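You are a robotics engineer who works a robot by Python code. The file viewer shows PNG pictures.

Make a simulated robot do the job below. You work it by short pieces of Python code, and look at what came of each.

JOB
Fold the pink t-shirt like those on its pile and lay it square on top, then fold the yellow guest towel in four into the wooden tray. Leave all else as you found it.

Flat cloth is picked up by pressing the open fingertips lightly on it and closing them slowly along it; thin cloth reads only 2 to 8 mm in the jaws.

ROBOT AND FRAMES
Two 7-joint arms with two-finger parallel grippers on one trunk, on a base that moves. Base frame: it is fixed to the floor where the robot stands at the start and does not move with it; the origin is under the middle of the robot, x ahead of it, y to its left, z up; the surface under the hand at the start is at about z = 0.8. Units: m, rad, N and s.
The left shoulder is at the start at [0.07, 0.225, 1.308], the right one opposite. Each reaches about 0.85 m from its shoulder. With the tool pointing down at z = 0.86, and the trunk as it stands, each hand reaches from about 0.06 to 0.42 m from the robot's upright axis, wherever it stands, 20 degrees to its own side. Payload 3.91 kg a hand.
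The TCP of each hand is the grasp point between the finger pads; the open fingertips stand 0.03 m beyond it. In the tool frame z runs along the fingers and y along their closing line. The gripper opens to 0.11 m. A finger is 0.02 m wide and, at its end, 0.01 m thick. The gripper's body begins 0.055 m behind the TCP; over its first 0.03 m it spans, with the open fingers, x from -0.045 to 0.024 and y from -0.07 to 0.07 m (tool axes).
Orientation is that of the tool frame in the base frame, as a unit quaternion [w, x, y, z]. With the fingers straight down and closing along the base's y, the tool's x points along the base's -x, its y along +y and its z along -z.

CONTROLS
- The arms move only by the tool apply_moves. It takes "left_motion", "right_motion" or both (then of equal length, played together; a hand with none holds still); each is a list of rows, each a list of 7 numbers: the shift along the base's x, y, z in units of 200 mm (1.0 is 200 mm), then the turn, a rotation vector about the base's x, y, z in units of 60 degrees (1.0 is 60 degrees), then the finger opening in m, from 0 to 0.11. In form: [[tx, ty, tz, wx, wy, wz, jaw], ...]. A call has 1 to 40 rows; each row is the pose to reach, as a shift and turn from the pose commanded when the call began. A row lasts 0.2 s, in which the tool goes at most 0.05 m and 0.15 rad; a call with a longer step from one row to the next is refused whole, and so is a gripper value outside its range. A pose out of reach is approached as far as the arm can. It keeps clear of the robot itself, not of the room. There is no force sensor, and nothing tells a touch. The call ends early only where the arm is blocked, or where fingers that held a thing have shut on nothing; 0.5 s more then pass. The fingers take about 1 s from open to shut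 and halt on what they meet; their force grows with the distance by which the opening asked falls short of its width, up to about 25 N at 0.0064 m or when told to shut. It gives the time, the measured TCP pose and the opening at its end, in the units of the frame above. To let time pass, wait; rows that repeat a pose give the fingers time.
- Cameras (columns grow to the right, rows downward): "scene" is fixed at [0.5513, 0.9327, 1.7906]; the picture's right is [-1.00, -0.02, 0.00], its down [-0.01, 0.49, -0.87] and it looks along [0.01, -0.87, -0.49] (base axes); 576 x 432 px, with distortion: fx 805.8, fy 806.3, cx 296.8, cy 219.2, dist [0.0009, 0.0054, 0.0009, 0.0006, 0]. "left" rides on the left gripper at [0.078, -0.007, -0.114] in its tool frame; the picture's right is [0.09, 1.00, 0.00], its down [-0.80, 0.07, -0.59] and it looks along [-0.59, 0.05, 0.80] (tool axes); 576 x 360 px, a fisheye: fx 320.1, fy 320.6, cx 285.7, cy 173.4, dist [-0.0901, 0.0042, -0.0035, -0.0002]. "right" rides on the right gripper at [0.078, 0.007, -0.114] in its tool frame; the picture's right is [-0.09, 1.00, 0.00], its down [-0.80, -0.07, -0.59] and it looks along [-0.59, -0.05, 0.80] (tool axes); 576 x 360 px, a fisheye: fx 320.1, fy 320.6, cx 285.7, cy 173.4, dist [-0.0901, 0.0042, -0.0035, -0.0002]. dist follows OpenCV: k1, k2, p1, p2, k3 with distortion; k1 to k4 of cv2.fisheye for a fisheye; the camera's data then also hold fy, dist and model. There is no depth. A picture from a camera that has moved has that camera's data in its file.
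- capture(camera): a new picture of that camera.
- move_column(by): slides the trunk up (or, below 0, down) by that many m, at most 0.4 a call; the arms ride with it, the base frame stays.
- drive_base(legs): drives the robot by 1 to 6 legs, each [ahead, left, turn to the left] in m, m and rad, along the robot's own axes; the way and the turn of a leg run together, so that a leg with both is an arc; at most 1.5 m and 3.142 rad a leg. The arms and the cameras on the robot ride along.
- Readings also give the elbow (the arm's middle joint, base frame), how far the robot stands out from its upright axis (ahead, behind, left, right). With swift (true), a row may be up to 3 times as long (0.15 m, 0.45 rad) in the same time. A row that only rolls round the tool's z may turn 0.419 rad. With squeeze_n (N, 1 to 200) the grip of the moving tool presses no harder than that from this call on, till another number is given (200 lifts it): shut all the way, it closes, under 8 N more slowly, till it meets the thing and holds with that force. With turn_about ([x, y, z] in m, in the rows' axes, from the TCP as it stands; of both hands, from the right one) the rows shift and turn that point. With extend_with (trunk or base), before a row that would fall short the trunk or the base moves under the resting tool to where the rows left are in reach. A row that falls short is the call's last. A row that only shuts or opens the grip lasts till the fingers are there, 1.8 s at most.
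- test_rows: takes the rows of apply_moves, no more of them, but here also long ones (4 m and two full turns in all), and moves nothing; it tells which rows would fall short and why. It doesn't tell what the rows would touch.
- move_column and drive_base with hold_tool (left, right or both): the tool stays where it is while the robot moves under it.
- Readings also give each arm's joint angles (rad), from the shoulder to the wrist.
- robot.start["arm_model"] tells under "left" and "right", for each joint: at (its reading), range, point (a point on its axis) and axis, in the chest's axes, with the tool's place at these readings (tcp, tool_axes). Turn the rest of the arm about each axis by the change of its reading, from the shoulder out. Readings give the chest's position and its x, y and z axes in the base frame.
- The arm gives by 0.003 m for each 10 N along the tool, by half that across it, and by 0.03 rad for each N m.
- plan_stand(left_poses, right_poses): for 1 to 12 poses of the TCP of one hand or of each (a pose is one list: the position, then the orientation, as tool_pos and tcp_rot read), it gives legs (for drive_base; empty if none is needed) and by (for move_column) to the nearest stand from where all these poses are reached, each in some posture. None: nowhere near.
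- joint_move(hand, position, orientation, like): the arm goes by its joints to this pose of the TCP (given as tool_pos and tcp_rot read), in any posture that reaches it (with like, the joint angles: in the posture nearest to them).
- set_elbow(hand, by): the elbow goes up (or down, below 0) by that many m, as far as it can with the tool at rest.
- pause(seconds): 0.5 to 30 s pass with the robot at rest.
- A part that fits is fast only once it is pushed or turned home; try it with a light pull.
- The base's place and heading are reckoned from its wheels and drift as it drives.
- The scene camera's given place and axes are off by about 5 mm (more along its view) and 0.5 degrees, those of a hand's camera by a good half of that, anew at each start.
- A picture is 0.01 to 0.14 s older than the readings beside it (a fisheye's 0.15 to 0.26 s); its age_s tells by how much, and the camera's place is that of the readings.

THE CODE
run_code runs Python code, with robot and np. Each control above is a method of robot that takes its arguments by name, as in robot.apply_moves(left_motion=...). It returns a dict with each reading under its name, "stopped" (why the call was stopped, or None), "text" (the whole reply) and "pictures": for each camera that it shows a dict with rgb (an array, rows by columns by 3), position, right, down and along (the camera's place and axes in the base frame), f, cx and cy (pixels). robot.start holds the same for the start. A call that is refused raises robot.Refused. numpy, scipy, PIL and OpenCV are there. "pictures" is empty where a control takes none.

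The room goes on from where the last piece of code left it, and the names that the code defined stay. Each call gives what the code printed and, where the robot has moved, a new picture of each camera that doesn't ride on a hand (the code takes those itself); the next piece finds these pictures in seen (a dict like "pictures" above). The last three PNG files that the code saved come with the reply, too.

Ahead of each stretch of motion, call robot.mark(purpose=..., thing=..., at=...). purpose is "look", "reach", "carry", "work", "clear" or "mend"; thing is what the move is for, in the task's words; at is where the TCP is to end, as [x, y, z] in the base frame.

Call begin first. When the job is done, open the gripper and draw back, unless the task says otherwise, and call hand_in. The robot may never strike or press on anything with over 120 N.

Request:
begin()

```text
The code runs in /workdir/runs/start0.
t: 0.0
left_tool_pos: [0.4422, -0.0365, 0.9312]
left_tcp_rot: [0.0, 0.0, 1.0, 0.001]
left_grip_width: 0.11
left_joint angles: [0.25, -0.145, -0.628, 1.613, 0.101, -1.897, 0.546]
left_elbow: [0.159, 0.17, 1.0259]
right_tool_pos: [0.3345, -0.5037, 1.022]
right_tcp_rot: [-0.002, 0.0, 1.0, 0.001]
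right_grip_width: 0.11
right_joint angles: [-0.03, 2.11, -0.513, 1.957, -0.878, 0.312, 1.934]
right_elbow: [0.092, -0.487, 1.453]
trunk travel left (down, up): [-0.803, 0.137]
robot x, y, heading: [-0.0004, -0.0012, -0.001]
stands out: [0.49, 0.26, 0.28, 0.57]
chest position: [0.0038, -0.0032, 1.3075]
chest axes: [[1.0, 0.0, -0.0029], [0.0, 1.0, 0.0024], [0.0029, -0.0024, 1.0]]
at 0 s; pictures: scene
```

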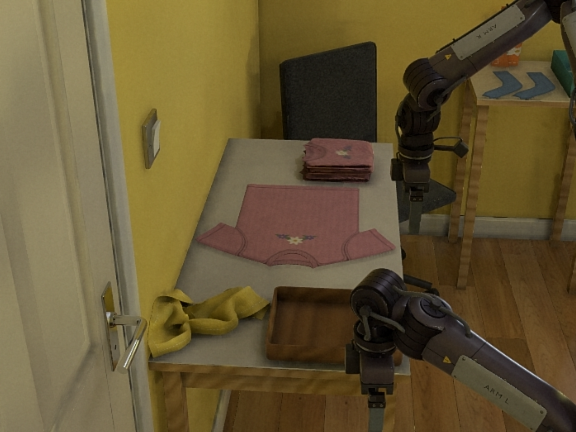

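```python
from PIL import Image
import cv2, json
print(robot.start.keys())
for k,v in robot.start.items():
    if k not in ('pictures',): print(k, v)
pics={}
for c in ['scene','left','right']:
    r=robot.capture(camera=c)
    p=r['pictures'][c]; pics[c]=p
    print({k:v for k,v in p.items() if k!='rgb'})
    im=Image.fromarray(p['rgb']); im=im.resize((im.width*2,im.height*2),Image.LANCZOS); im.save(f'{c}0.png')
```

```text
dict_keys(['stopped', 'text', 't', 'left_tool_pos', 'left_tcp_rot', 'left_grip_width', 'left_joint angles', 'left_elbow', 'right_tool_pos', 'right_tcp_rot', 'right_grip_width', 'right_joint angles', 'right_elbow', 'trunk travel left (down, up)', 'robot x, y, heading', 'stands out', 'chest position', 'chest axes', 'pictures', 'arm_model'])
stopped None
text t: 0.0
left_tool_pos: [0.4422, -0.0365, 0.9312]
left_tcp_rot: [0.0, 0.0, 1.0, 0.001]
left_grip_width: 0.11
left_joint angles: [0.25, -0.145, -0.628, 1.613, 0.101, -1.897, 0.546]
left_elbow: [0.159, 0.17, 1.0259]
right_tool_pos: [0.3345, -0.5037, 1.022]
right_tcp_rot: [-0.002, 0.0, 1.0, 0.001]
right_grip_width: 0.11
right_joint angles: [-0.03, 2.11, -0.513, 1.957, -0.878, 0.312, 1.934]
right_elbow: [0.092, -0.487, 1.453]
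trunk travel left (down, up): [-0.803, 0.137]
robot x, y, heading: [-0.0004, -0.0012, -0.001]
stands out: [0.49, 0.26, 0.28, 0.57]
chest position: [0.0038, -0.0032, 1.3075]
chest axes: [[1.0, 0.0, -0.0029], [0.0, 1.0, 0.0024], [0.0029, -0.0024, 1.0]]
t 0.0
left_tool_pos [0.4422, -0.0365, 0.9312]
left_tcp_rot [0.0, 0.0, 1.0, 0.001]
left_grip_width 0.11
left_joint angles [0.25, -0.145, -0.628, 1.613, 0.101, -1.897, 0.546]
left_elbow [0.159, 0.17, 1.0259]
right_tool_pos [0.3345, -0.5037, 1.022]
right_tcp_rot [-0.002, 0.0, 1.0, 0.001]
right_grip_width 0.11
right_joint angles [-0.03, 2.11, -0.513, 1.957, -0.878, 0.312, 1.934]
right_elbow [0.092, -0.487, 1.453]
trunk travel left (down, up) [-0.803, 0.137]
robot x, y, heading [-0.0004, -0.0012, -0.001]
stands out [0.49, 0.26, 0.28, 0.57]
chest position [0.0038, -0.0032, 1.3075]
chest axes [[1.0, 0.0, -0.0029], [0.0, 1.0, 0.0024], [0.0029, -0.0024, 1.0]]
arm_model {'left': {'at': [0.24958, -0.14434, -0.62832, 1.61286, 0.10105, -1.8977, 0.54646], 'range': [[-1.15192, 2.96706], [-0.40143, 2.56563], [-2.56563, 2.56563], [0.03491, 2.51327], [-1.46608, 1.46608], [-2.00713, 2.00713], [-3.00197, 3.00197]], 'point': [[0.0662, 0.1582, 0.0], [0.0662, 0.2282, -0.0002], [0.0885, 0.215, -0.0864], [0.1556, 0.1727, -0.2818], [0.3753, 0.0056, -0.2079], [0.4359, -0.0312, -0.1834], [0.4361, -0.0314, -0.2384]], 'axis': [[0.0, -1.0, 0.0024], [0.9683, 0.0006, 0.2498], [-0.2472, 0.1462, 0.9579], [-0.5983, -0.8006, -0.0322], [-0.2791, 0.1706, 0.945], [-0.5194, -0.8545, 0.0008], [-0.0049, 0.0039, 1.0]], 'slides': [False, False, False, False, False, False, False], 'tcp': [0.4368, -0.032, -0.3734], 'tool_axes': [[-1.0, -0.0003, -0.0049], [-0.0002, 1.0, -0.0039], [0.0049, -0.0039, -1.0]]}, 'right': {'at': [-0.03002, 2.11045, -0.51365, 1.95721, -0.87773, 0.31224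, 1.934], 'range': [[-1.15192, 2.96706], [-0.40143, 2.56563], [-2.56563, 2.56563], [0.03491, 2.51327], [-1.46608, 1.46608], [-2.00713, 2.00713], [-3.00197, 3.00197]], 'point': [[0.0662, -0.1518, 0.0008], [0.0662, -0.2218, 0.0009], [0.0675, -0.2989, 0.0473], [0.0876, -0.4839, 0.1468], [0.3197, -0.4766, -0.0198], [0.328, -0.4983, -0.0911], [0.3282, -0.4984, -0.1461]], 'axis': [[0.0, -1.0, 0.0024], [-0.9996, 0.0001, 0.0272], [0.014, -0.8566, 0.5157], [0.5115, 0.4493, 0.7324], [0.3367, -0.889, 0.3102], [0.935, 0.3547, 0.0018], [0.0028, -0.0023, -1.0]], 'slides': [False, False, False, False, False, False, False], 'tcp': [0.3286, -0.4988, -0.2811], 'tool_axes': [[-1.0, 0.0005, -0.0028], [0.0005, 1.0, -0.0023], [0.0028, -0.0023, -1.0]]}}
{'position': array([0.5513, 0.9327, 1.7906]), 'right': array([-0.9999, -0.0152,  0.    ]), 'down': array([-0.0075,  0.4904, -0.8715]), 'along': array([ 0.0132, -0.8714, -0.4905]), 'f': 805.8, 'cx': 296.8, 'cy': 219.2, 'fy': 806.3, 'dist': array([0.0009, 0.0054, 0.0009, 0.0006, 0.    ]), 'model': 'radial', 'age_s': 0.117}
{'position': array([ 0.3645, -0.0431,  1.0447]), 'right': array([-0.0888,  0.996 ,  0.0017]), 'down': array([0.8015, 0.0705, 0.5939]), 'along': array([ 0.5914,  0.0541, -0.8046]), 'f': 320.1, 'cx': 285.7, 'cy': 173.4, 'fy': 320.6, 'dist': array([-0.0901,  0.0042, -0.0035, -0.0002]), 'model': 'fisheye', 'age_s': 0.177}
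{'position': array([ 0.2569, -0.4964,  1.1356]), 'right': array([0.088 , 0.9961, 0.0029]), 'down': array([ 0.8028, -0.0726,  0.5917]), 'along': array([ 0.5897, -0.0497, -0.8061]), 'f': 320.1, 'cx': 285.7, 'cy': 173.4, 'fy': 320.6, 'dist': array([-0.0901,  0.0042, -0.0035, -0.0002]), 'model': 'fisheye', 'age_s': 0.237}
at 0 s; pictures: scene0.png, left0.png, right0.png
```

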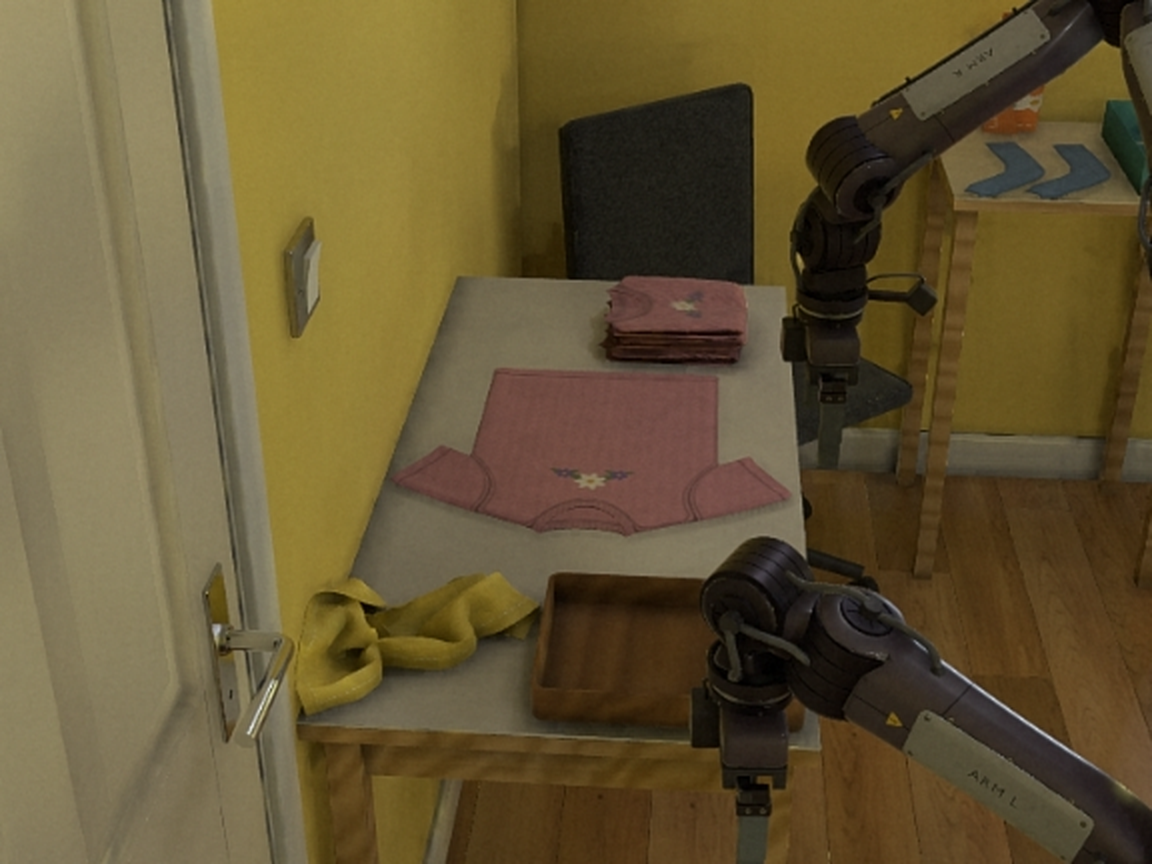

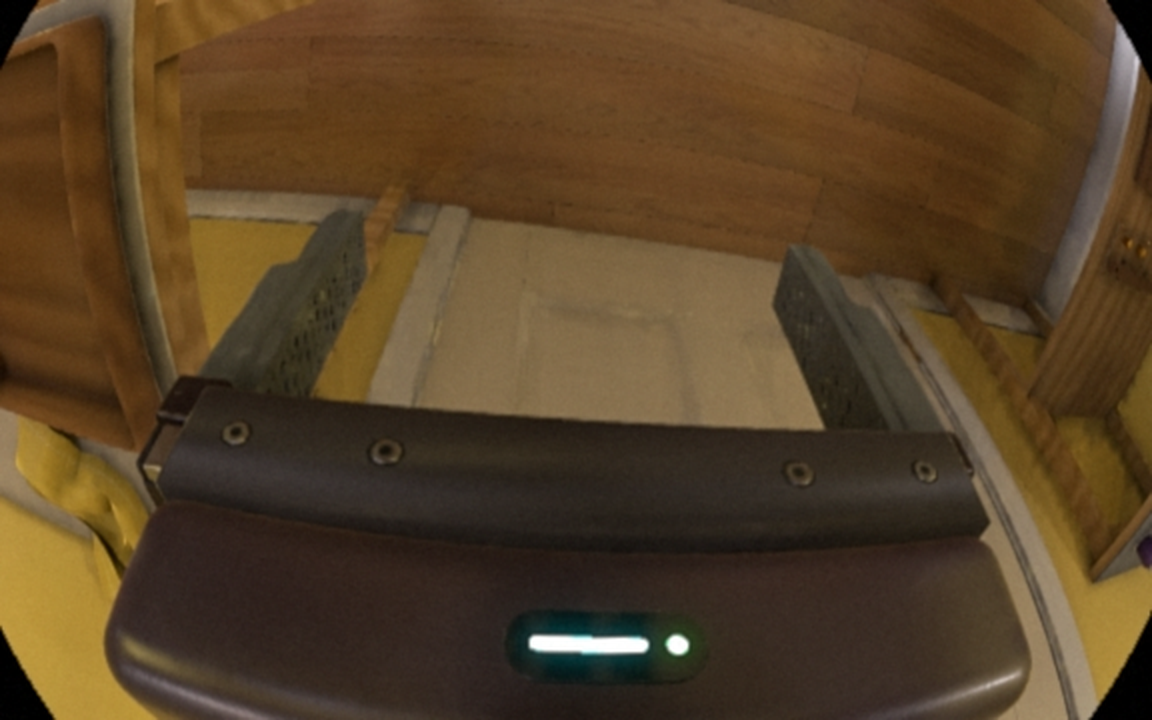

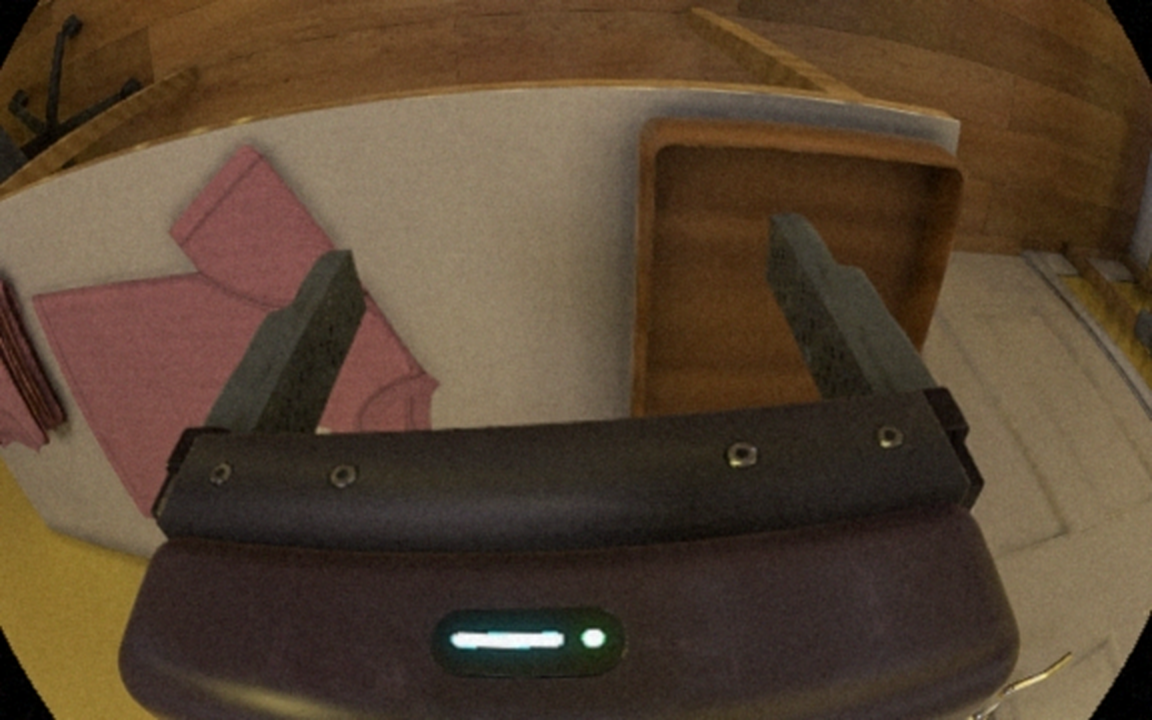

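```python
from scipy.spatial.transform import Rotation as Rot
def Kof(p): return np.array([[p['f'],0,p['cx']],[0,p['fy'],p['cy']],[0,0,1.]])
def Rof(p):
    R=np.array([p['right'],p['down'],p['along']],float)
    u,s,vt=np.linalg.svd(R); return u@vt
def proj(p,P):
    P=np.atleast_2d(np.asarray(P,float)); c=(P-p['position'])@Rof(p).T
    d=np.asarray(p['dist'])
    if p['model']=='fisheye':
        r=np.hypot(c[:,0],c[:,1]); th=np.arctan2(r,c[:,2])
        td=th*(1+d[0]*th**2+d[1]*th**4+d[2]*th**6+d[3]*th**8)
        td=np.where(th>1.45,100,td)
        s=td/np.maximum(r,1e-9); x=c[:,0]*s;y=c[:,1]*s
    else:
        x=c[:,0]/c[:,2];y=c[:,1]/c[:,2]; r2=x*x+y*y
        k=1+d[0]*r2+d[1]*r2**2+d[4]*r2**3
        x,y=x*k+2*d[2]*x*y+d[3]*(r2+2*x*x), y*k+d[2]*(r2+2*y*y)+2*d[3]*x*y
    return np.stack([p['f']*x+p['cx'],p['fy']*y+p['cy']],1)
def ray(p,uv):
    uv=np.array(uv,float).reshape(-1,1,2); d=np.asarray(p['dist'],float)
    if p['model']=='fisheye':
        xd=(uv[:,0,0]-p['cx'])/p['f']; yd=(uv[:,0,1]-p['cy'])/p['fy']; td=np.hypot(xd,yd); th=td.copy()
        for i in range(30):
            th=th-(th*(1+d[0]*th**2+d[1]*th**4+d[2]*th**6+d[3]*th**8)-td)/(1+3*d[0]*th**2+5*d[1]*th**4+7*d[2]*th**6+9*d[3]*th**8)
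        s=np.sin(th)/np.maximum(td,1e-9); v=np.stack([xd*s,yd*s,np.cos(th)],1)
    else:
        n=cv2.undistortPoints(uv,Kof(p),d)[:,0]; v=np.c_[n,np.ones(len(n))]; v/=np.linalg.norm(v,axis=1)[:,None]
    return v@Rof(p)
def onz(p,uv,z):
    v=ray(p,uv); t=(z-p['position'][2])/v[:,2]; return p['position']+v*t[:,None]
def tri(obs):
    A=np.zeros((3,3));b=np.zeros(3);L=[]
    for p,uv in obs:
        v=ray(p,uv)[0]; M=np.eye(3)-np.outer(v,v); A+=M;b+=M@p['position'];L.append((M,p['position']))
    X=np.linalg.solve(A,b); return X,[round(float(np.linalg.norm(M@(X-o))),4) for M,o in L]
from PIL import ImageDraw
def ortho(p,z,xr,yr,res=0.001,name=None,grid=0.05):
    # up = +x, left = +y
    xs=np.arange(xr[1],xr[0],-res); ys=np.arange(yr[1],yr[0],-res)
    X,Y=np.meshgrid(xs,ys,indexing='ij'); uv=proj(p,np.c_[X.ravel(),Y.ravel(),np.full(X.size,z)]).astype(np.float32)
    im=cv2.remap(p['rgb'],uv[:,0].reshape(X.shape),uv[:,1].reshape(X.shape),cv2.INTER_CUBIC)
    im=np.clip((im/255.)**0.8*255*1.15,0,255).astype(np.uint8)
    I=Image.fromarray(im)
    if grid:
        D=ImageDraw.Draw(I,'RGBA')
        for x in np.arange(np.ceil(xr[0]/grid)*grid,xr[1],grid):
            r=(xr[1]-x)/res; D.line([(0,r),(I.width,r)],fill=(0,255,255,60)); D.text((2,r),f'{x:.2f}',fill=(255,255,255,255))
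        for y in np.arange(np.ceil(yr[0]/grid)*grid,yr[1],grid):
            c=(yr[1]-y)/res; D.line([(c,0),(c,I.height)],fill=(0,255,255,60)); D.text((c+2,2),f'{y:.2f}',fill=(255,255,255,255))
    if name: I.save(name)
    return I
def crop(p,box,s,name,g=0.8):
    im=np.clip((p['rgb']/255.)**g*255*1.1,0,255).astype(np.uint8)
    I=Image.fromarray(im).crop(box); I=I.resize((I.width*s,I.height*s),Image.BICUBIC); I.save(name); return I
S0=pics['scene'];R0=pics['right'];L0=pics['left']
for n,a,b in [('sleeve tip',(790,496),(249,144)),('sleeve low',(751,458),(169,233)),('hem',(718,378),(33,298)),('armpit',(717,466),(198,272)),('collar',(635,535),(440,384)),('tablecorner',(820,750),(960,121)),('hemfar',(496,369),(148,518))]:
    print(n,tri([(S0,np.array(a)/2-.25),(R0,np.array(b)/2-.25)]))
ortho(S0,0.8,(0.2,1.0),(-1.45,-0.0),0.00125,'o.png')
crop(S0,(285,125,395,195),10,'c.png')
```

```text
sleeve tip (array([ 0.33952573, -0.70734941,  0.78903933]), [0.0042, 0.0042])
sleeve low (array([ 0.3829911 , -0.79385632,  0.79263085]), [0.0009, 0.0009])
hem (array([ 0.41131777, -1.03213167,  0.78093475]), [0.0007, 0.0007])
armpit (array([ 0.42402363, -0.7885139 ,  0.78265724]), [0.0023, 0.0023])
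collar (array([ 0.52829907, -0.61198654,  0.79633001]), [0.0001, 0.0001])
tablecorner (array([ 0.35370054, -0.25052175,  0.78964733]), [0.0028, 0.0028])
hemfar (array([ 0.7157764 , -1.03953343,  0.7881815 ]), [0.0011, 0.0011])
at 0 s; pictures: o.png, c.png
```

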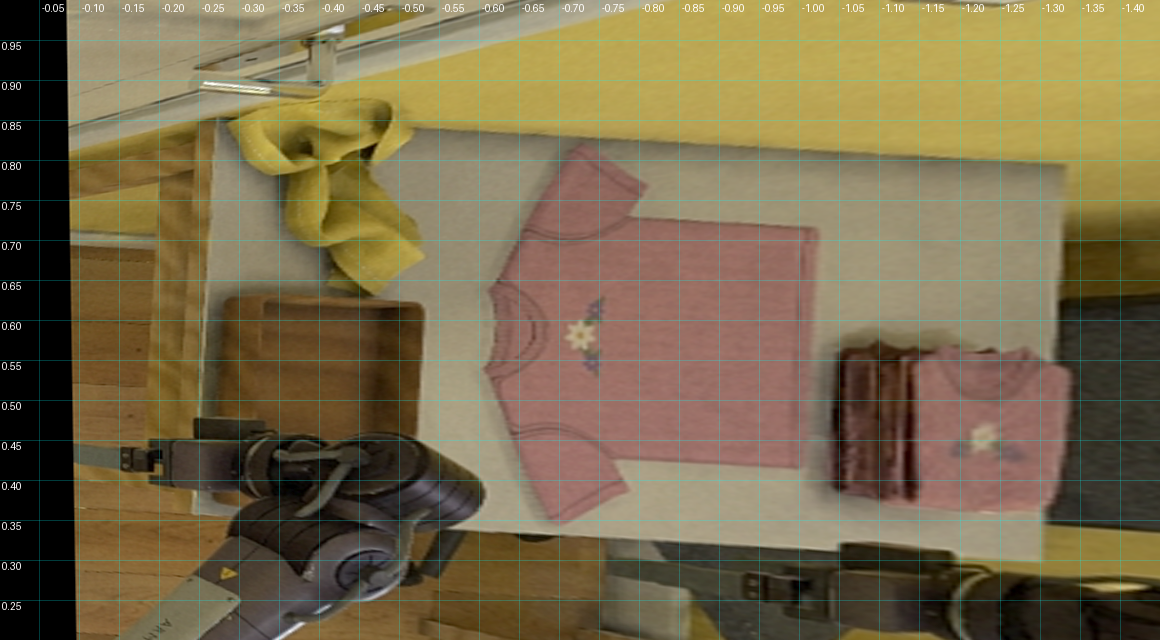

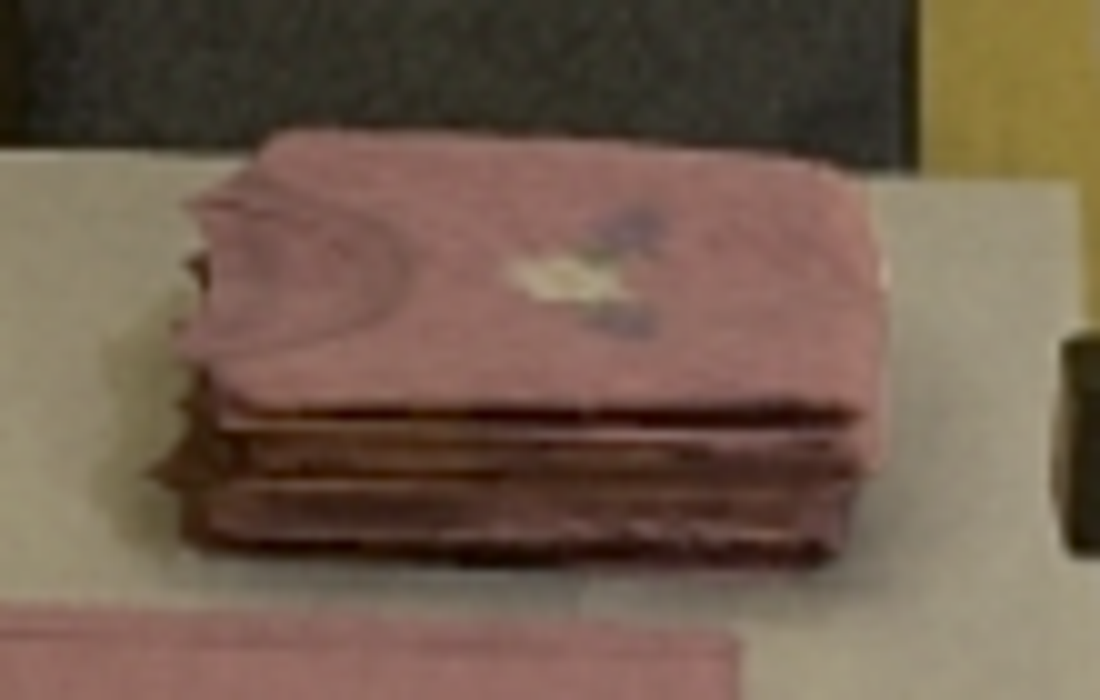

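```python
AM=robot.start['arm_model']
def fk(h,q,full=False):
    m=AM[h]; R=np.eye(3); t=np.zeros(3); pts=[]; axs=[]
    for i in range(7):
        a=np.array(m['axis'][i]);a/=np.linalg.norm(a); p=np.array(m['point'][i])
        pts.append(R@p+t); axs.append(R@a)
        Ri=Rot.from_rotvec(a*(q[i]-m['at'][i])).as_matrix()
        t=t+R@(p-Ri@p); R=R@Ri
    P=R@np.array(m['tcp'])+t; T=R@np.array(m['tool_axes']).T
    return (P,T,np.array(pts),np.array(axs)) if full else (P,T)
for h in ['left','right']:
    P,T,pts,axs=fk(h,np.zeros(7),True); print(h,np.round(pts,3),np.round(axs,2),P,np.round(T,2),sep='\n')
# floor items seen by the right camera
print('chair feet',onz(R0,np.array([(72,20),(18,100),(133,88)])/2,0.03))
print('table legs',onz(R0,np.array([(193,68),(695,12)])/2,0.0))
print('scene floor',onz(S0,np.array([(925,577),(905,485),(1110,480),(805,510)])/2,0.0))
ortho(R0,0.0,(-0.4,1.0),(-2.2,0.2),0.002,'o.png',grid=0.1)
ortho(R0,0.79,(0.25,0.85),(-1.35,-0.15),0.001,'o2.png')
crop(S0,(185,175,405,280),5,'c.png')
```

```text
left
[[ 0.066  0.158  0.   ]
 [ 0.066  0.228 -0.   ]
 [ 0.067  0.228 -0.09 ]
 [ 0.087  0.227 -0.3  ]
 [ 0.068  0.227 -0.585]
 [ 0.068  0.227 -0.66 ]
 [ 0.068  0.226 -0.715]]
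[[ 0. -1.  0.]
 [ 1.  0.  0.]
 [-0.  0.  1.]
 [-0. -1.  0.]
 [ 1. -0.  0.]
 [-0. -1.  0.]
 [-0.  0.  1.]]
[ 0.06864364  0.2260367  -0.85020907]
[[-1.  0.  0.]
 [ 0.  1. -0.]
 [-0. -0. -1.]]
right
[[ 0.066 -0.152  0.001]
 [ 0.066 -0.222  0.001]
 [ 0.067 -0.222 -0.089]
 [ 0.087 -0.223 -0.299]
 [ 0.068 -0.223 -0.584]
 [ 0.068 -0.223 -0.659]
 [ 0.068 -0.224 -0.714]]
[[ 0. -1.  0.]
 [-1.  0. -0.]
 [ 0. -0. -1.]
 [-0. -1.  0.]
 [-1.  0. -0.]
 [-0. -1.  0.]
 [ 0. -0. -1.]]
[ 0.06869178 -0.22396528 -0.84924968]
[[-1. -0.  0.]
 [-0.  1. -0.]
 [-0. -0. -1.]]
chair feet [[ 0.04046203 -1.62082876  0.03      ]
 [ 0.14846787 -1.92155045  0.03      ]
 [ 0.29535198 -1.4414266   0.03      ]]
table legs [[ 0.31027554 -1.2788301   0.        ]
 [ 0.37689555 -0.2842822   0.        ]]
scene floor [[-5.97545550e-02 -1.70396978e+00  2.22044605e-16]
 [-7.41939324e-02 -2.05447652e+00  0.00000000e+00]
 [-5.20999740e-01 -2.08272042e+00  0.00000000e+00]
 [ 1.51223484e-01 -1.94917818e+00  0.00000000e+00]]
at 0 s; pictures: o.png, o2.png, c.png
```

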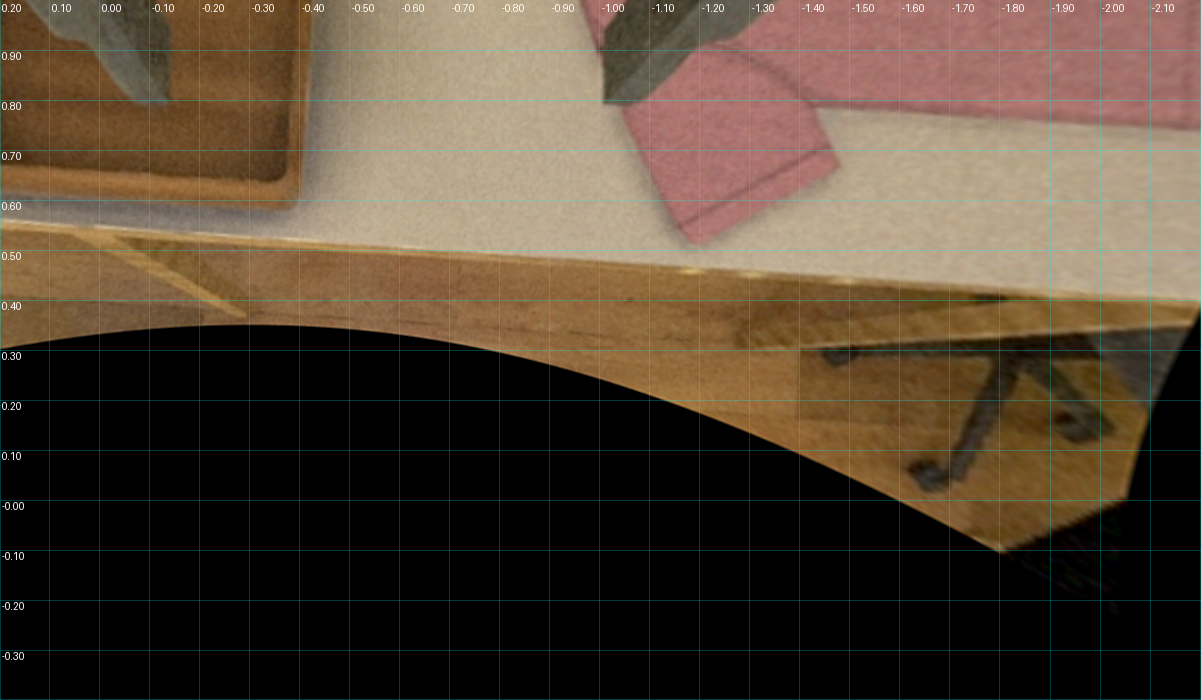

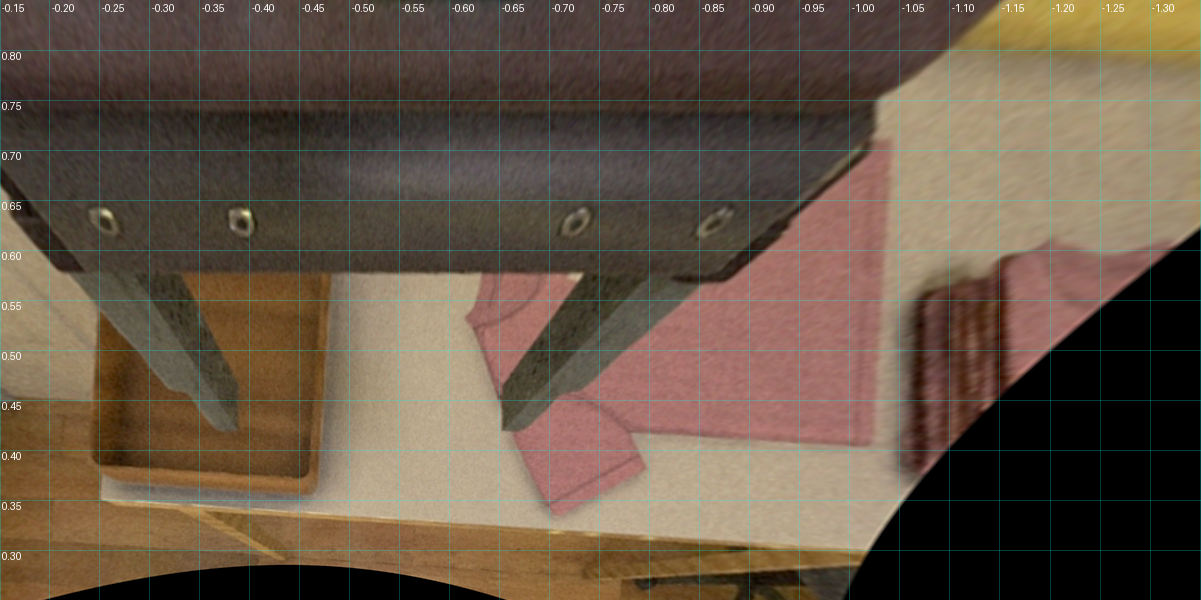

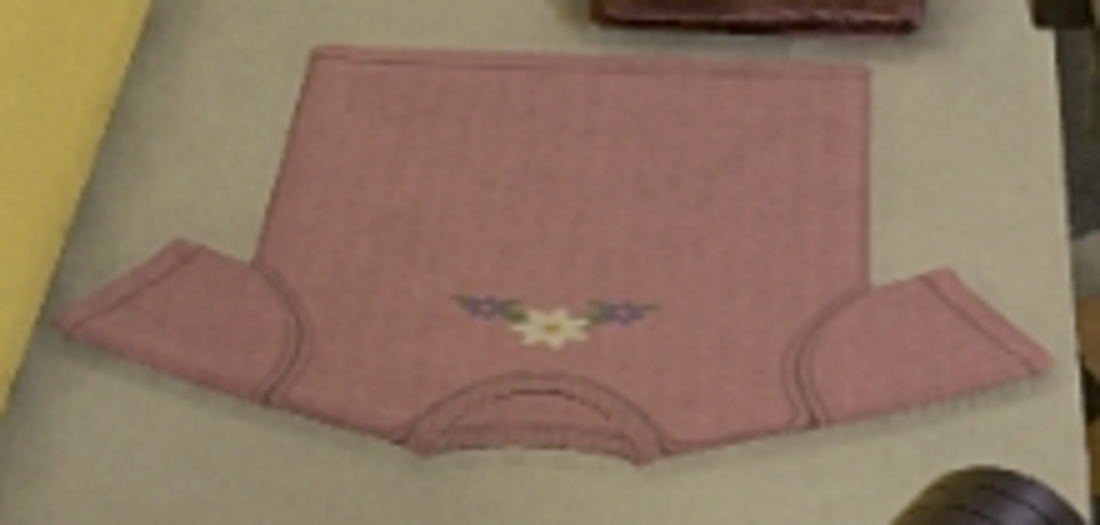

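```python
D0=np.array([[-1,0,0],[0,1,0],[0,0,-1.]])
def Rz(a): return Rot.from_euler('z',a,degrees=True).as_matrix()
def Ry(a): return Rot.from_euler('y',a,degrees=True).as_matrix()
def Rx(a): return Rot.from_euler('x',a,degrees=True).as_matrix()
def q_of(R): q=Rot.from_matrix(R).as_quat(); return [q[3],q[0],q[1],q[2]]
def R_of(q): return Rot.from_quat([q[1],q[2],q[3],q[0]]).as_matrix()
def pose(p,R): return [float(x) for x in list(p)+q_of(R)]
for xx in [0.5,0.66,0.72]:
  for yaw in [-90,90]:
    r=robot.plan_stand(left_poses=[pose((xx,-0.65,0.82),Rz(yaw)@D0),pose((xx,-0.65,1.15),Rz(yaw)@D0),pose((0.42,-0.65,0.82),Rz(yaw)@D0)],right_poses=[pose((xx,-1.0,0.82),Rz(-yaw)@D0),pose((xx,-1.0,1.15),Rz(-yaw)@D0),pose((0.42,-1.0,0.82),Rz(-yaw)@D0)])
    print(xx,yaw,r['text'])
for dx in [0.05,0.1,0.15,0.2,0.25]:
    r=robot.test_rows(left_motion=[[dx/0.2,(0.18+0.036)/0.2,-0.11/0.2,0,0,-1.5,0.04]]); print(dx,r['text'])
```

```text
0.5 -90 legs: [[0.15, -0.525, 0.0]]
by: 0.0
0.5 90 legs: [[0.15, -0.6, 0.0]]
by: 0.0
0.66 -90 legs: [[0.3, -0.6, 0.0]]
by: 0.0
0.66 90 legs: [[0.3, -0.6, 0.0]]
by: 0.0
0.72 -90 legs: [[0.3, -0.6, 0.0]]
by: 0.0
0.72 90 legs: [[0.3, -0.675, 0.0]]
by: 0.0
0.05 left hand would fall short: row 1 (row 1: the arm would meet the robot's body; short by 0.237 m and 1.501 rad; another posture of the arm reaches the last pose; with extend_with the robot looks for a place from which the rows are in reach)
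0.1 left hand would fall short: row 1 (row 1: the arm would meet the robot's body; short by 0.251 m and 1.501 rad; another posture of the arm reaches the last pose; with extend_with the robot looks for a place from which the rows are in reach)
0.15 left hand would fall short: row 1 (row 1: the arm would meet the robot's body; short by 0.273 m and 1.501 rad; another posture of the arm reaches the last pose; with extend_with the robot looks for a place from which the rows are in reach)
0.2 left hand would fall short: row 1 (row 1: the arm would meet the robot's body; short by 0.301 m and 1.501 rad; another posture of the arm reaches the last pose; with extend_with the robot looks for a place from which the rows are in reach)
0.25 left hand would fall short: row 1 (row 1: the arm would meet the robot's body; short by 0.335 m and 1.518 rad; the last pose is in reach with the trunk moved by -0.1 m; with extend_with the robot looks for a place from which the rows are in reach)
at 0 s; pictures: scene
```

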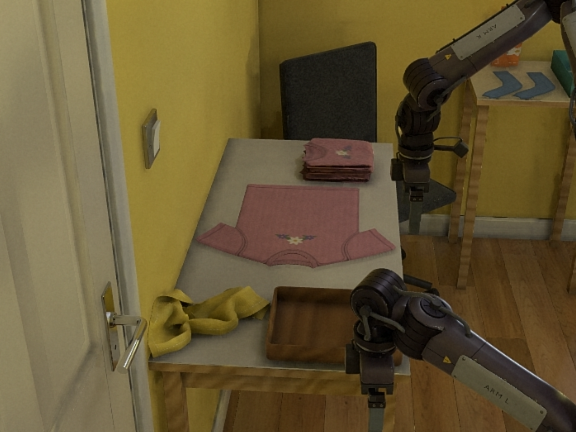

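```python
from scipy.optimize import least_squares
LO=np.array([r[0] for r in AM['left']['range']]);HI=np.array([r[1] for r in AM['left']['range']])
def chest(base,hz):  # base=(x,y,deg)
    R=Rz(base[2]); return np.array([base[0],base[1],hz])+R@np.array([0.004,-0.002,0]),R
def ik(h,P,T,ch,q0,w=0.003,qref=None):
    c,Rc=ch; Pl=Rc.T@(np.array(P)-c); Tl=Rc.T@T
    qref=q0 if qref is None else qref
    def f(q):
        p,t=fk(h,q); return np.r_[p-Pl,0.3*Rot.from_matrix(t@Tl.T).as_rotvec(),w*(q-qref)]
    s=least_squares(f,np.clip(q0,LO+1e-3,HI-1e-3),bounds=(LO,HI),xtol=1e-6,ftol=1e-8)
    return s.x,np.linalg.norm(s.fun[:6])
def margin(q): return np.min(np.minimum(q-LO,HI-q))
def scan(h,P,T,ch):
    out=[]
    for q2 in [0.1,0.5,0.9,1.3,1.8]:
        q0=np.array([0.3,q2,-0.5,1.4,0,-1.0,0])
        for q7 in [-1.5,1.5]:
            q0[6]=q7
            q,e=ik(h,P,T,ch,q0)
            if e<0.002:
                el=fk(h,q,True)[2][3]; out.append((np.round(q,2),round(margin(q),2),np.round(el,2))); break
    return out
for hz in [1.31,1.2]:
  ch=chest((0.1,-0.83,-3.2),hz)
  for P in [(0.67,-0.66,0.82),(0.7,-0.66,1.15),(0.42,-0.65,0.82)]:
    print(hz,P)
    for o in scan('left',P,Rz(-93)@D0,ch): print('   ',*o)
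```

```text
1.31 (0.67, -0.66, 0.82)
    [ 0.38 -0.02 -0.05  1.16  0.02 -1.55 -1.53] 0.38 [ 0.2   0.22 -0.27]
    [ 0.38 -0.02 -0.05  1.16  0.   -1.55 -1.52] 0.38 [ 0.2   0.22 -0.27]
    [ 0.38 -0.02 -0.05  1.16 -0.02 -1.55 -1.5 ] 0.39 [ 0.2   0.22 -0.27]
    [ 0.38 -0.01 -0.04  1.16 -0.03 -1.55 -1.49] 0.39 [ 0.2   0.22 -0.27]
    [ 0.38 -0.01 -0.04  1.16 -0.05 -1.55 -1.47] 0.39 [ 0.2   0.22 -0.27]
1.31 (0.7, -0.66, 1.15)
    [ 2.02  0.42 -2.06  1.18 -1.47  0.48  0.69] 0.0 [0.32 0.33 0.11]
    [ 2.02  0.42 -2.06  1.18 -1.47  0.48  0.69] 0.0 [0.32 0.33 0.11]
1.31 (0.42, -0.65, 0.82)
    [-0.47  0.07 -0.14  2.03  0.12 -1.56 -1.53] 0.45 [-0.05  0.25 -0.28]
    [-0.47  0.08 -0.15  2.03  0.15 -1.56 -1.56] 0.45 [-0.05  0.25 -0.28]
    [-0.47  0.08 -0.16  2.03  0.19 -1.56 -1.58] 0.45 [-0.05  0.25 -0.28]
    [-0.46  0.08 -0.17  2.03  0.22 -1.56 -1.6 ] 0.45 [-0.05  0.25 -0.28]
    [-0.46  0.09 -0.18  2.03  0.26 -1.56 -1.63] 0.44 [-0.05  0.25 -0.28]
1.2 (0.67, -0.66, 0.82)
    [ 0.41 -0.   -0.08  1.43  0.09 -1.84 -1.58] 0.16 [ 0.2   0.22 -0.27]
    [ 0.41 -0.   -0.09  1.43  0.12 -1.84 -1.6 ] 0.16 [ 0.2   0.23 -0.27]
    [ 0.41  0.   -0.1   1.43  0.15 -1.84 -1.63] 0.16 [ 0.2   0.23 -0.27]
    [ 0.41  0.01 -0.11  1.43  0.19 -1.84 -1.65] 0.16 [ 0.21  0.23 -0.27]
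    [ 0.41  0.01 -0.12  1.43  0.23 -1.85 -1.68] 0.16 [ 0.21  0.23 -0.27]
1.2 (0.7, -0.66, 1.15)
    [ 2.3   0.21 -2.4   1.05 -1.47  0.91  0.58] 0.0 [0.3  0.28 0.19]
    [ 2.3   0.21 -2.4   1.05 -1.47  0.91  0.58] 0.0 [0.3  0.28 0.19]
1.2 (0.42, -0.65, 0.82)
    [-0.42  0.14 -0.17  2.31  0.17 -1.88 -1.52] 0.12 [-0.04  0.27 -0.28]
    [-0.4   0.21 -0.23  2.31  0.31 -1.89 -1.57] 0.12 [-0.03  0.29 -0.28]
    [-0.38  0.28 -0.29  2.31  0.45 -1.9  -1.63] 0.11 [-0.02  0.3  -0.28]
    [-0.34  0.35 -0.35  2.3   0.59 -1.91 -1.68] 0.1 [-0.01  0.32 -0.27]
    [-0.3   0.43 -0.42  2.29  0.75 -1.93 -1.74] 0.08 [ 0.    0.34 -0.27]
at 0 s; pictures: none, as the robot has not moved
```

```python
ch0=chest((0,0,0),1.3075)
Pl=(0.46,0.14,0.98)
q,e=ik('left',Pl,Rz(-90)@D0,ch0,np.array([0.2,0.3,-0.4,1.6,0.3,-1.7,-1.5])); print(q,e)
robot.mark(purpose='reach',thing='pink t-shirt',at=list(Pl))
r=robot.joint_move(hand='left',position=list(Pl),orientation=q_of(Rz(-90)@D0),like=[float(x) for x in q])
print(r['text'])
def cap(c,name=None,s=2):
    p=robot.capture(camera=c)['pictures'][c]
    if name: crop(p,(0,0,p['rgb'].shape[1],p['rgb'].shape[0]),s,name)
    return p
L1=cap('left','l.png')
ortho(L1,0.0,(-0.3,0.9),(-0.9,0.5),0.002,'o.png',grid=0.1)
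```

```text
[ 0.14543175 -0.02749467 -0.21824077  1.89210391  0.00696495 -2.00713
 -1.35708026] 0.01493446129272036
t: 4.0
left_tool_pos: [0.4603, 0.1398, 0.9801]
left_tcp_rot: [-0.002, 0.706, 0.708, 0.0]
left_grip_width: 0.11
left_joint angles: [1.707, 0.602, -1.95, 1.787, -1.255, 0.045, 1.173]
left_elbow: [0.326, 0.38, 1.335]
right_tool_pos: [0.3349, -0.5038, 1.0219]
right_tcp_rot: [-0.002, 0.0, 1.0, 0.002]
right_grip_width: 0.11
right_joint angles: [-0.033, 2.115, -0.517, 1.955, -0.871, 0.319, 1.932]
right_elbow: [0.092, -0.487, 1.453]
trunk travel left (down, up): [-0.803, 0.137]
robot x, y, heading: [-0.0004, -0.0012, -0.001]
stands out: [0.53, 0.26, 0.45, 0.57]
chest position: [0.0046, -0.0018, 1.3069]
chest axes: [[1.0, 0.0, -0.0035], [0.0, 1.0, 0.0014], [0.0035, -0.0014, 1.0]]
at 4 s; pictures: scene, l.png, o.png
```

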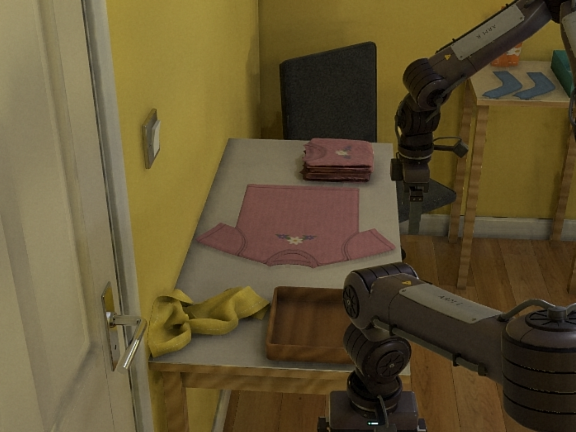

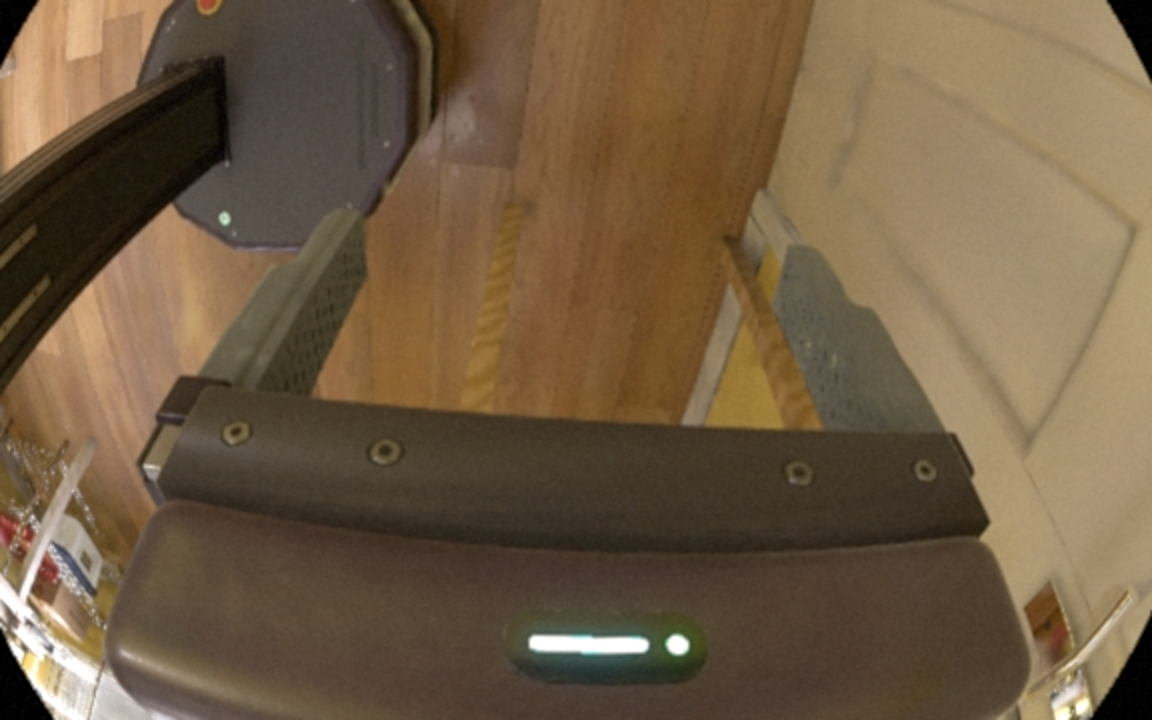

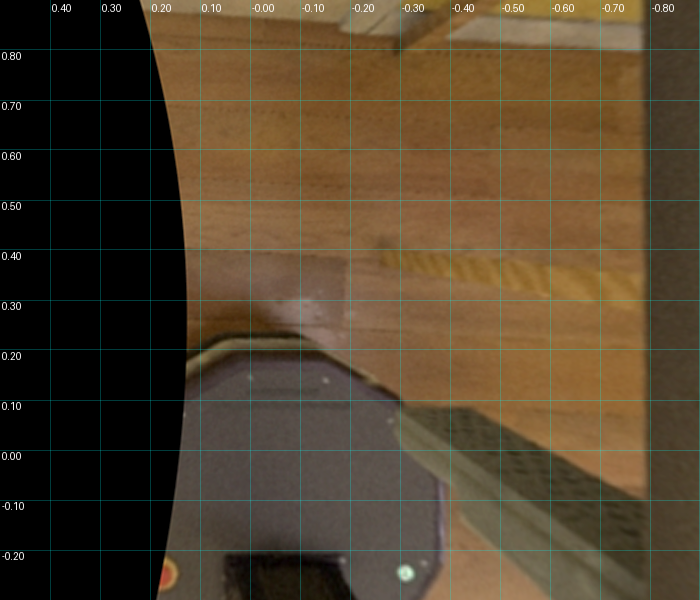

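```python
robot.mark(purpose='reach',thing='pink t-shirt',at=[0.587,-0.646,0.98])
r=robot.drive_base(legs=[[0.141,-0.757,-0.056]])
print(r['text'])
R1=cap('right','r.png'); L2=cap('left','l.png')
ortho(R1,0.85,(0.3,0.65),(-1.4,-0.95),0.0005,'o.png')
```

```text
t: 8.7
left_tool_pos: [0.5869, -0.6342, 0.9796]
left_tcp_rot: [-0.002, 0.728, 0.686, -0.001]
left_grip_width: 0.11
left_joint angles: [1.705, 0.606, -1.95, 1.791, -1.253, 0.044, 1.171]
left_elbow: [0.468, -0.387, 1.334]
right_tool_pos: [0.4232, -1.2696, 1.0227]
right_tcp_rot: [-0.002, 0.03, 1.0, 0.001]
right_grip_width: 0.11
right_joint angles: [-0.031, 2.115, -0.517, 1.957, -0.871, 0.318, 1.934]
right_elbow: [0.182, -1.239, 1.454]
trunk travel left (down, up): [-0.802, 0.138]
robot x, y, heading: [0.118, -0.7504, -0.063]
stands out: [0.53, 0.26, 0.45, 0.57]
chest position: [0.1239, -0.7486, 1.3069]
chest axes: [[0.9981, -0.0608, -0.0034], [0.0608, 0.9982, 0.0005], [0.0034, -0.0007, 1.0]]
at 9 s; pictures: scene, r.png, l.png, o.png
```

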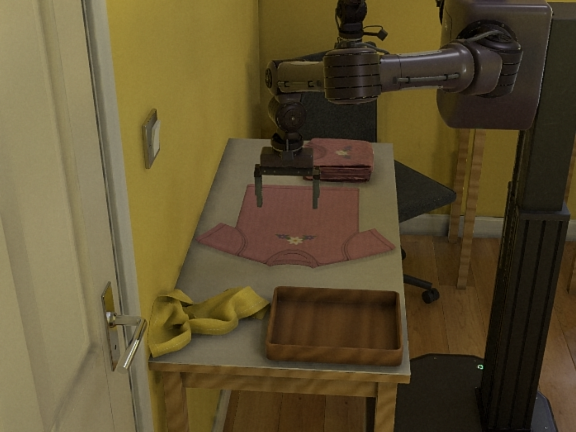

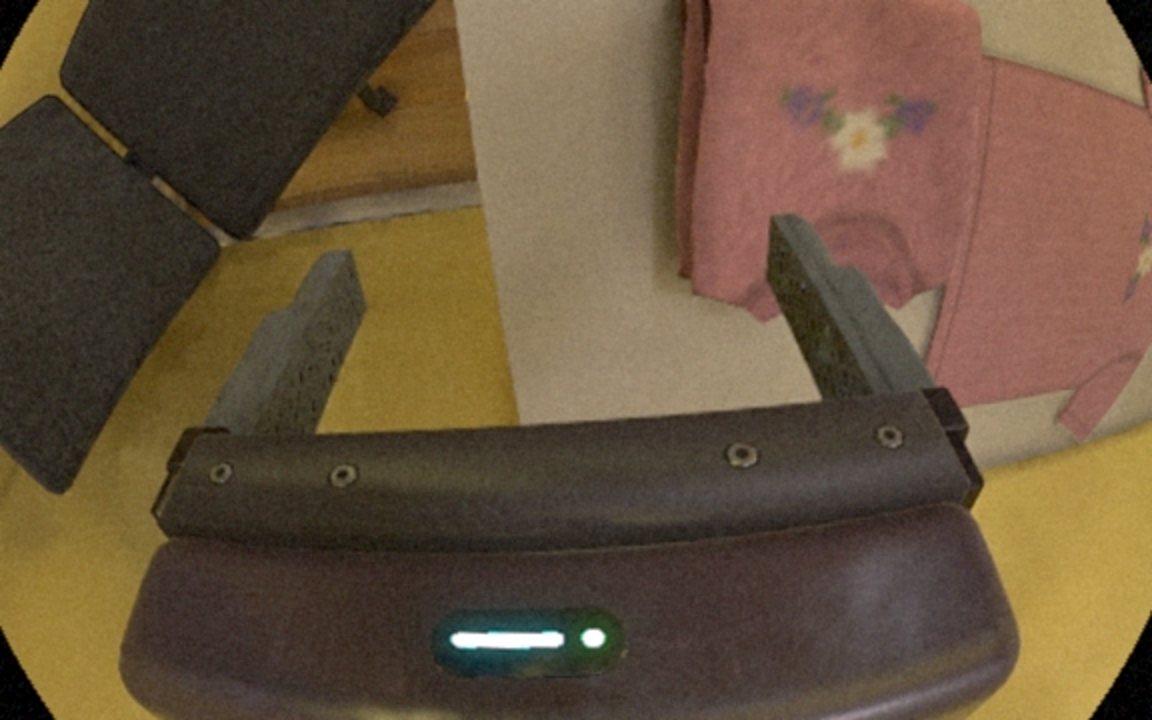

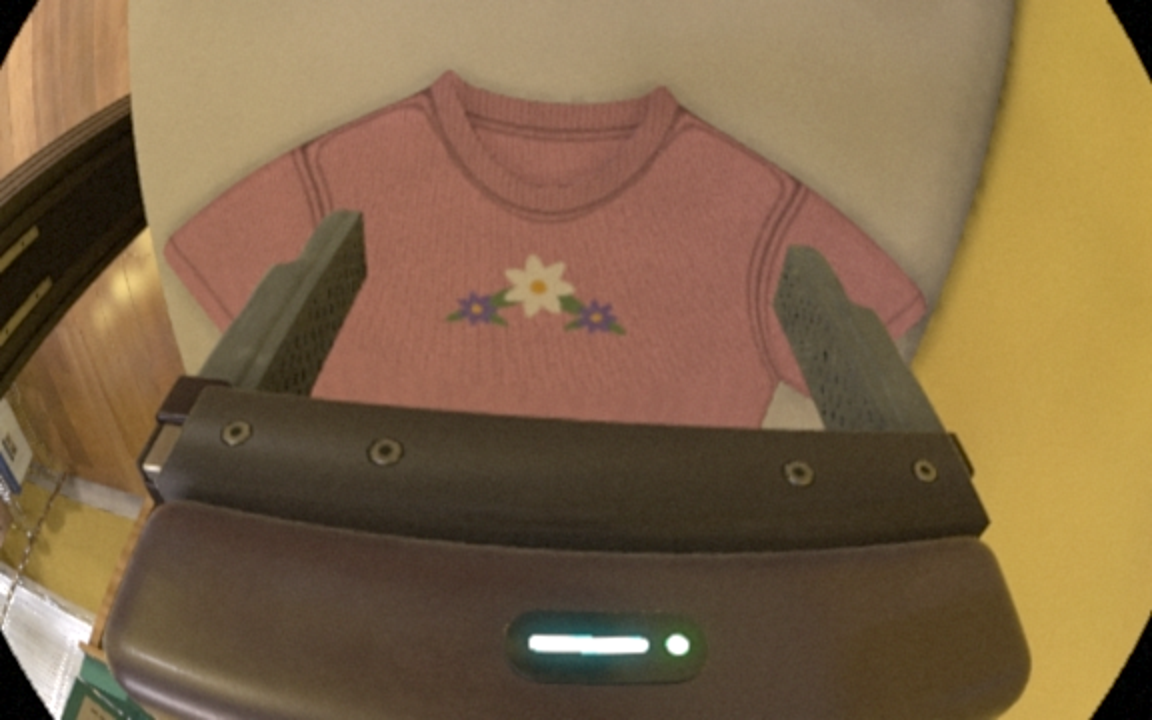

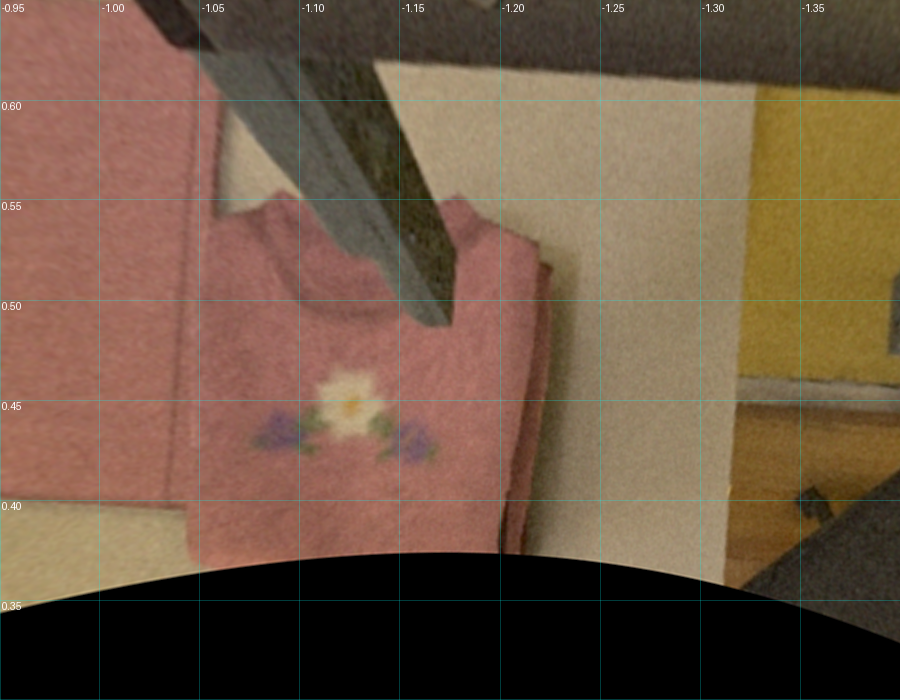

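```python
S1=cap('scene')
print('flower',tri([(L2,(538/2-.25,287/2-.25)),(R1,(1143/2-.25,260/2-.25))]))
print('farsleeve',tri([(L2,(926/2-.25,300/2-.25)),(R1,(1081/2-.25,440/2-.25))]))
print('flower',tri([(L2,(538/2-.25,287/2-.25)),(S1,(185+553/5-.5,175+328/5-.5))]))
print('collar',tri([(L2,(449/2-.25,69/2-.25)),(S1,(185+648/5-.5,175+465/5-.5))]))
print('collar',tri([(L2,(449/2-.25,69/2-.25)),(R0,(440/2-.25,384/2-.25))]))
print('hem',tri([(R1,(984/2-.25,56/2-.25)),(R0,(33/2-.25,298/2-.25))]))
print('pileflower',tri([(R1,(859/2-.25,139/2-.25)),(S1,(285+565/10-.5,125+277/10-.5))]))
ortho(L2,0.79,(0.3,0.85),(-0.85,-0.55),0.0006,'o.png')
ortho(R1,0.79,(0.3,0.85),(-1.35,-0.65),0.0007,'o2.png')
crop(R1,(320,0,520,180),5,'c.png')
```

```text
flower (array([ 0.57264213, -0.73605277,  0.79406412]), [0.0015, 0.0015])
farsleeve (array([ 0.81533753, -0.73291773,  0.79165131]), [0.0, 0.0])
flower (array([ 0.57599063, -0.73413046,  0.79525584]), [0.0047, 0.0047])
collar (array([ 0.53181382, -0.61242564,  0.79625121]), [0.0037, 0.0037])
collar (array([ 0.52826151, -0.61248776,  0.79658719]), [0.0005, 0.0005])
hem (array([ 0.40393199, -1.00322639,  0.79950204]), [0.0011, 0.0011])
pileflower (array([ 0.45381814, -1.12417999,  0.84700034]), [0.0053, 0.0053])
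at 9 s; pictures: o.png, o2.png, c.png
```

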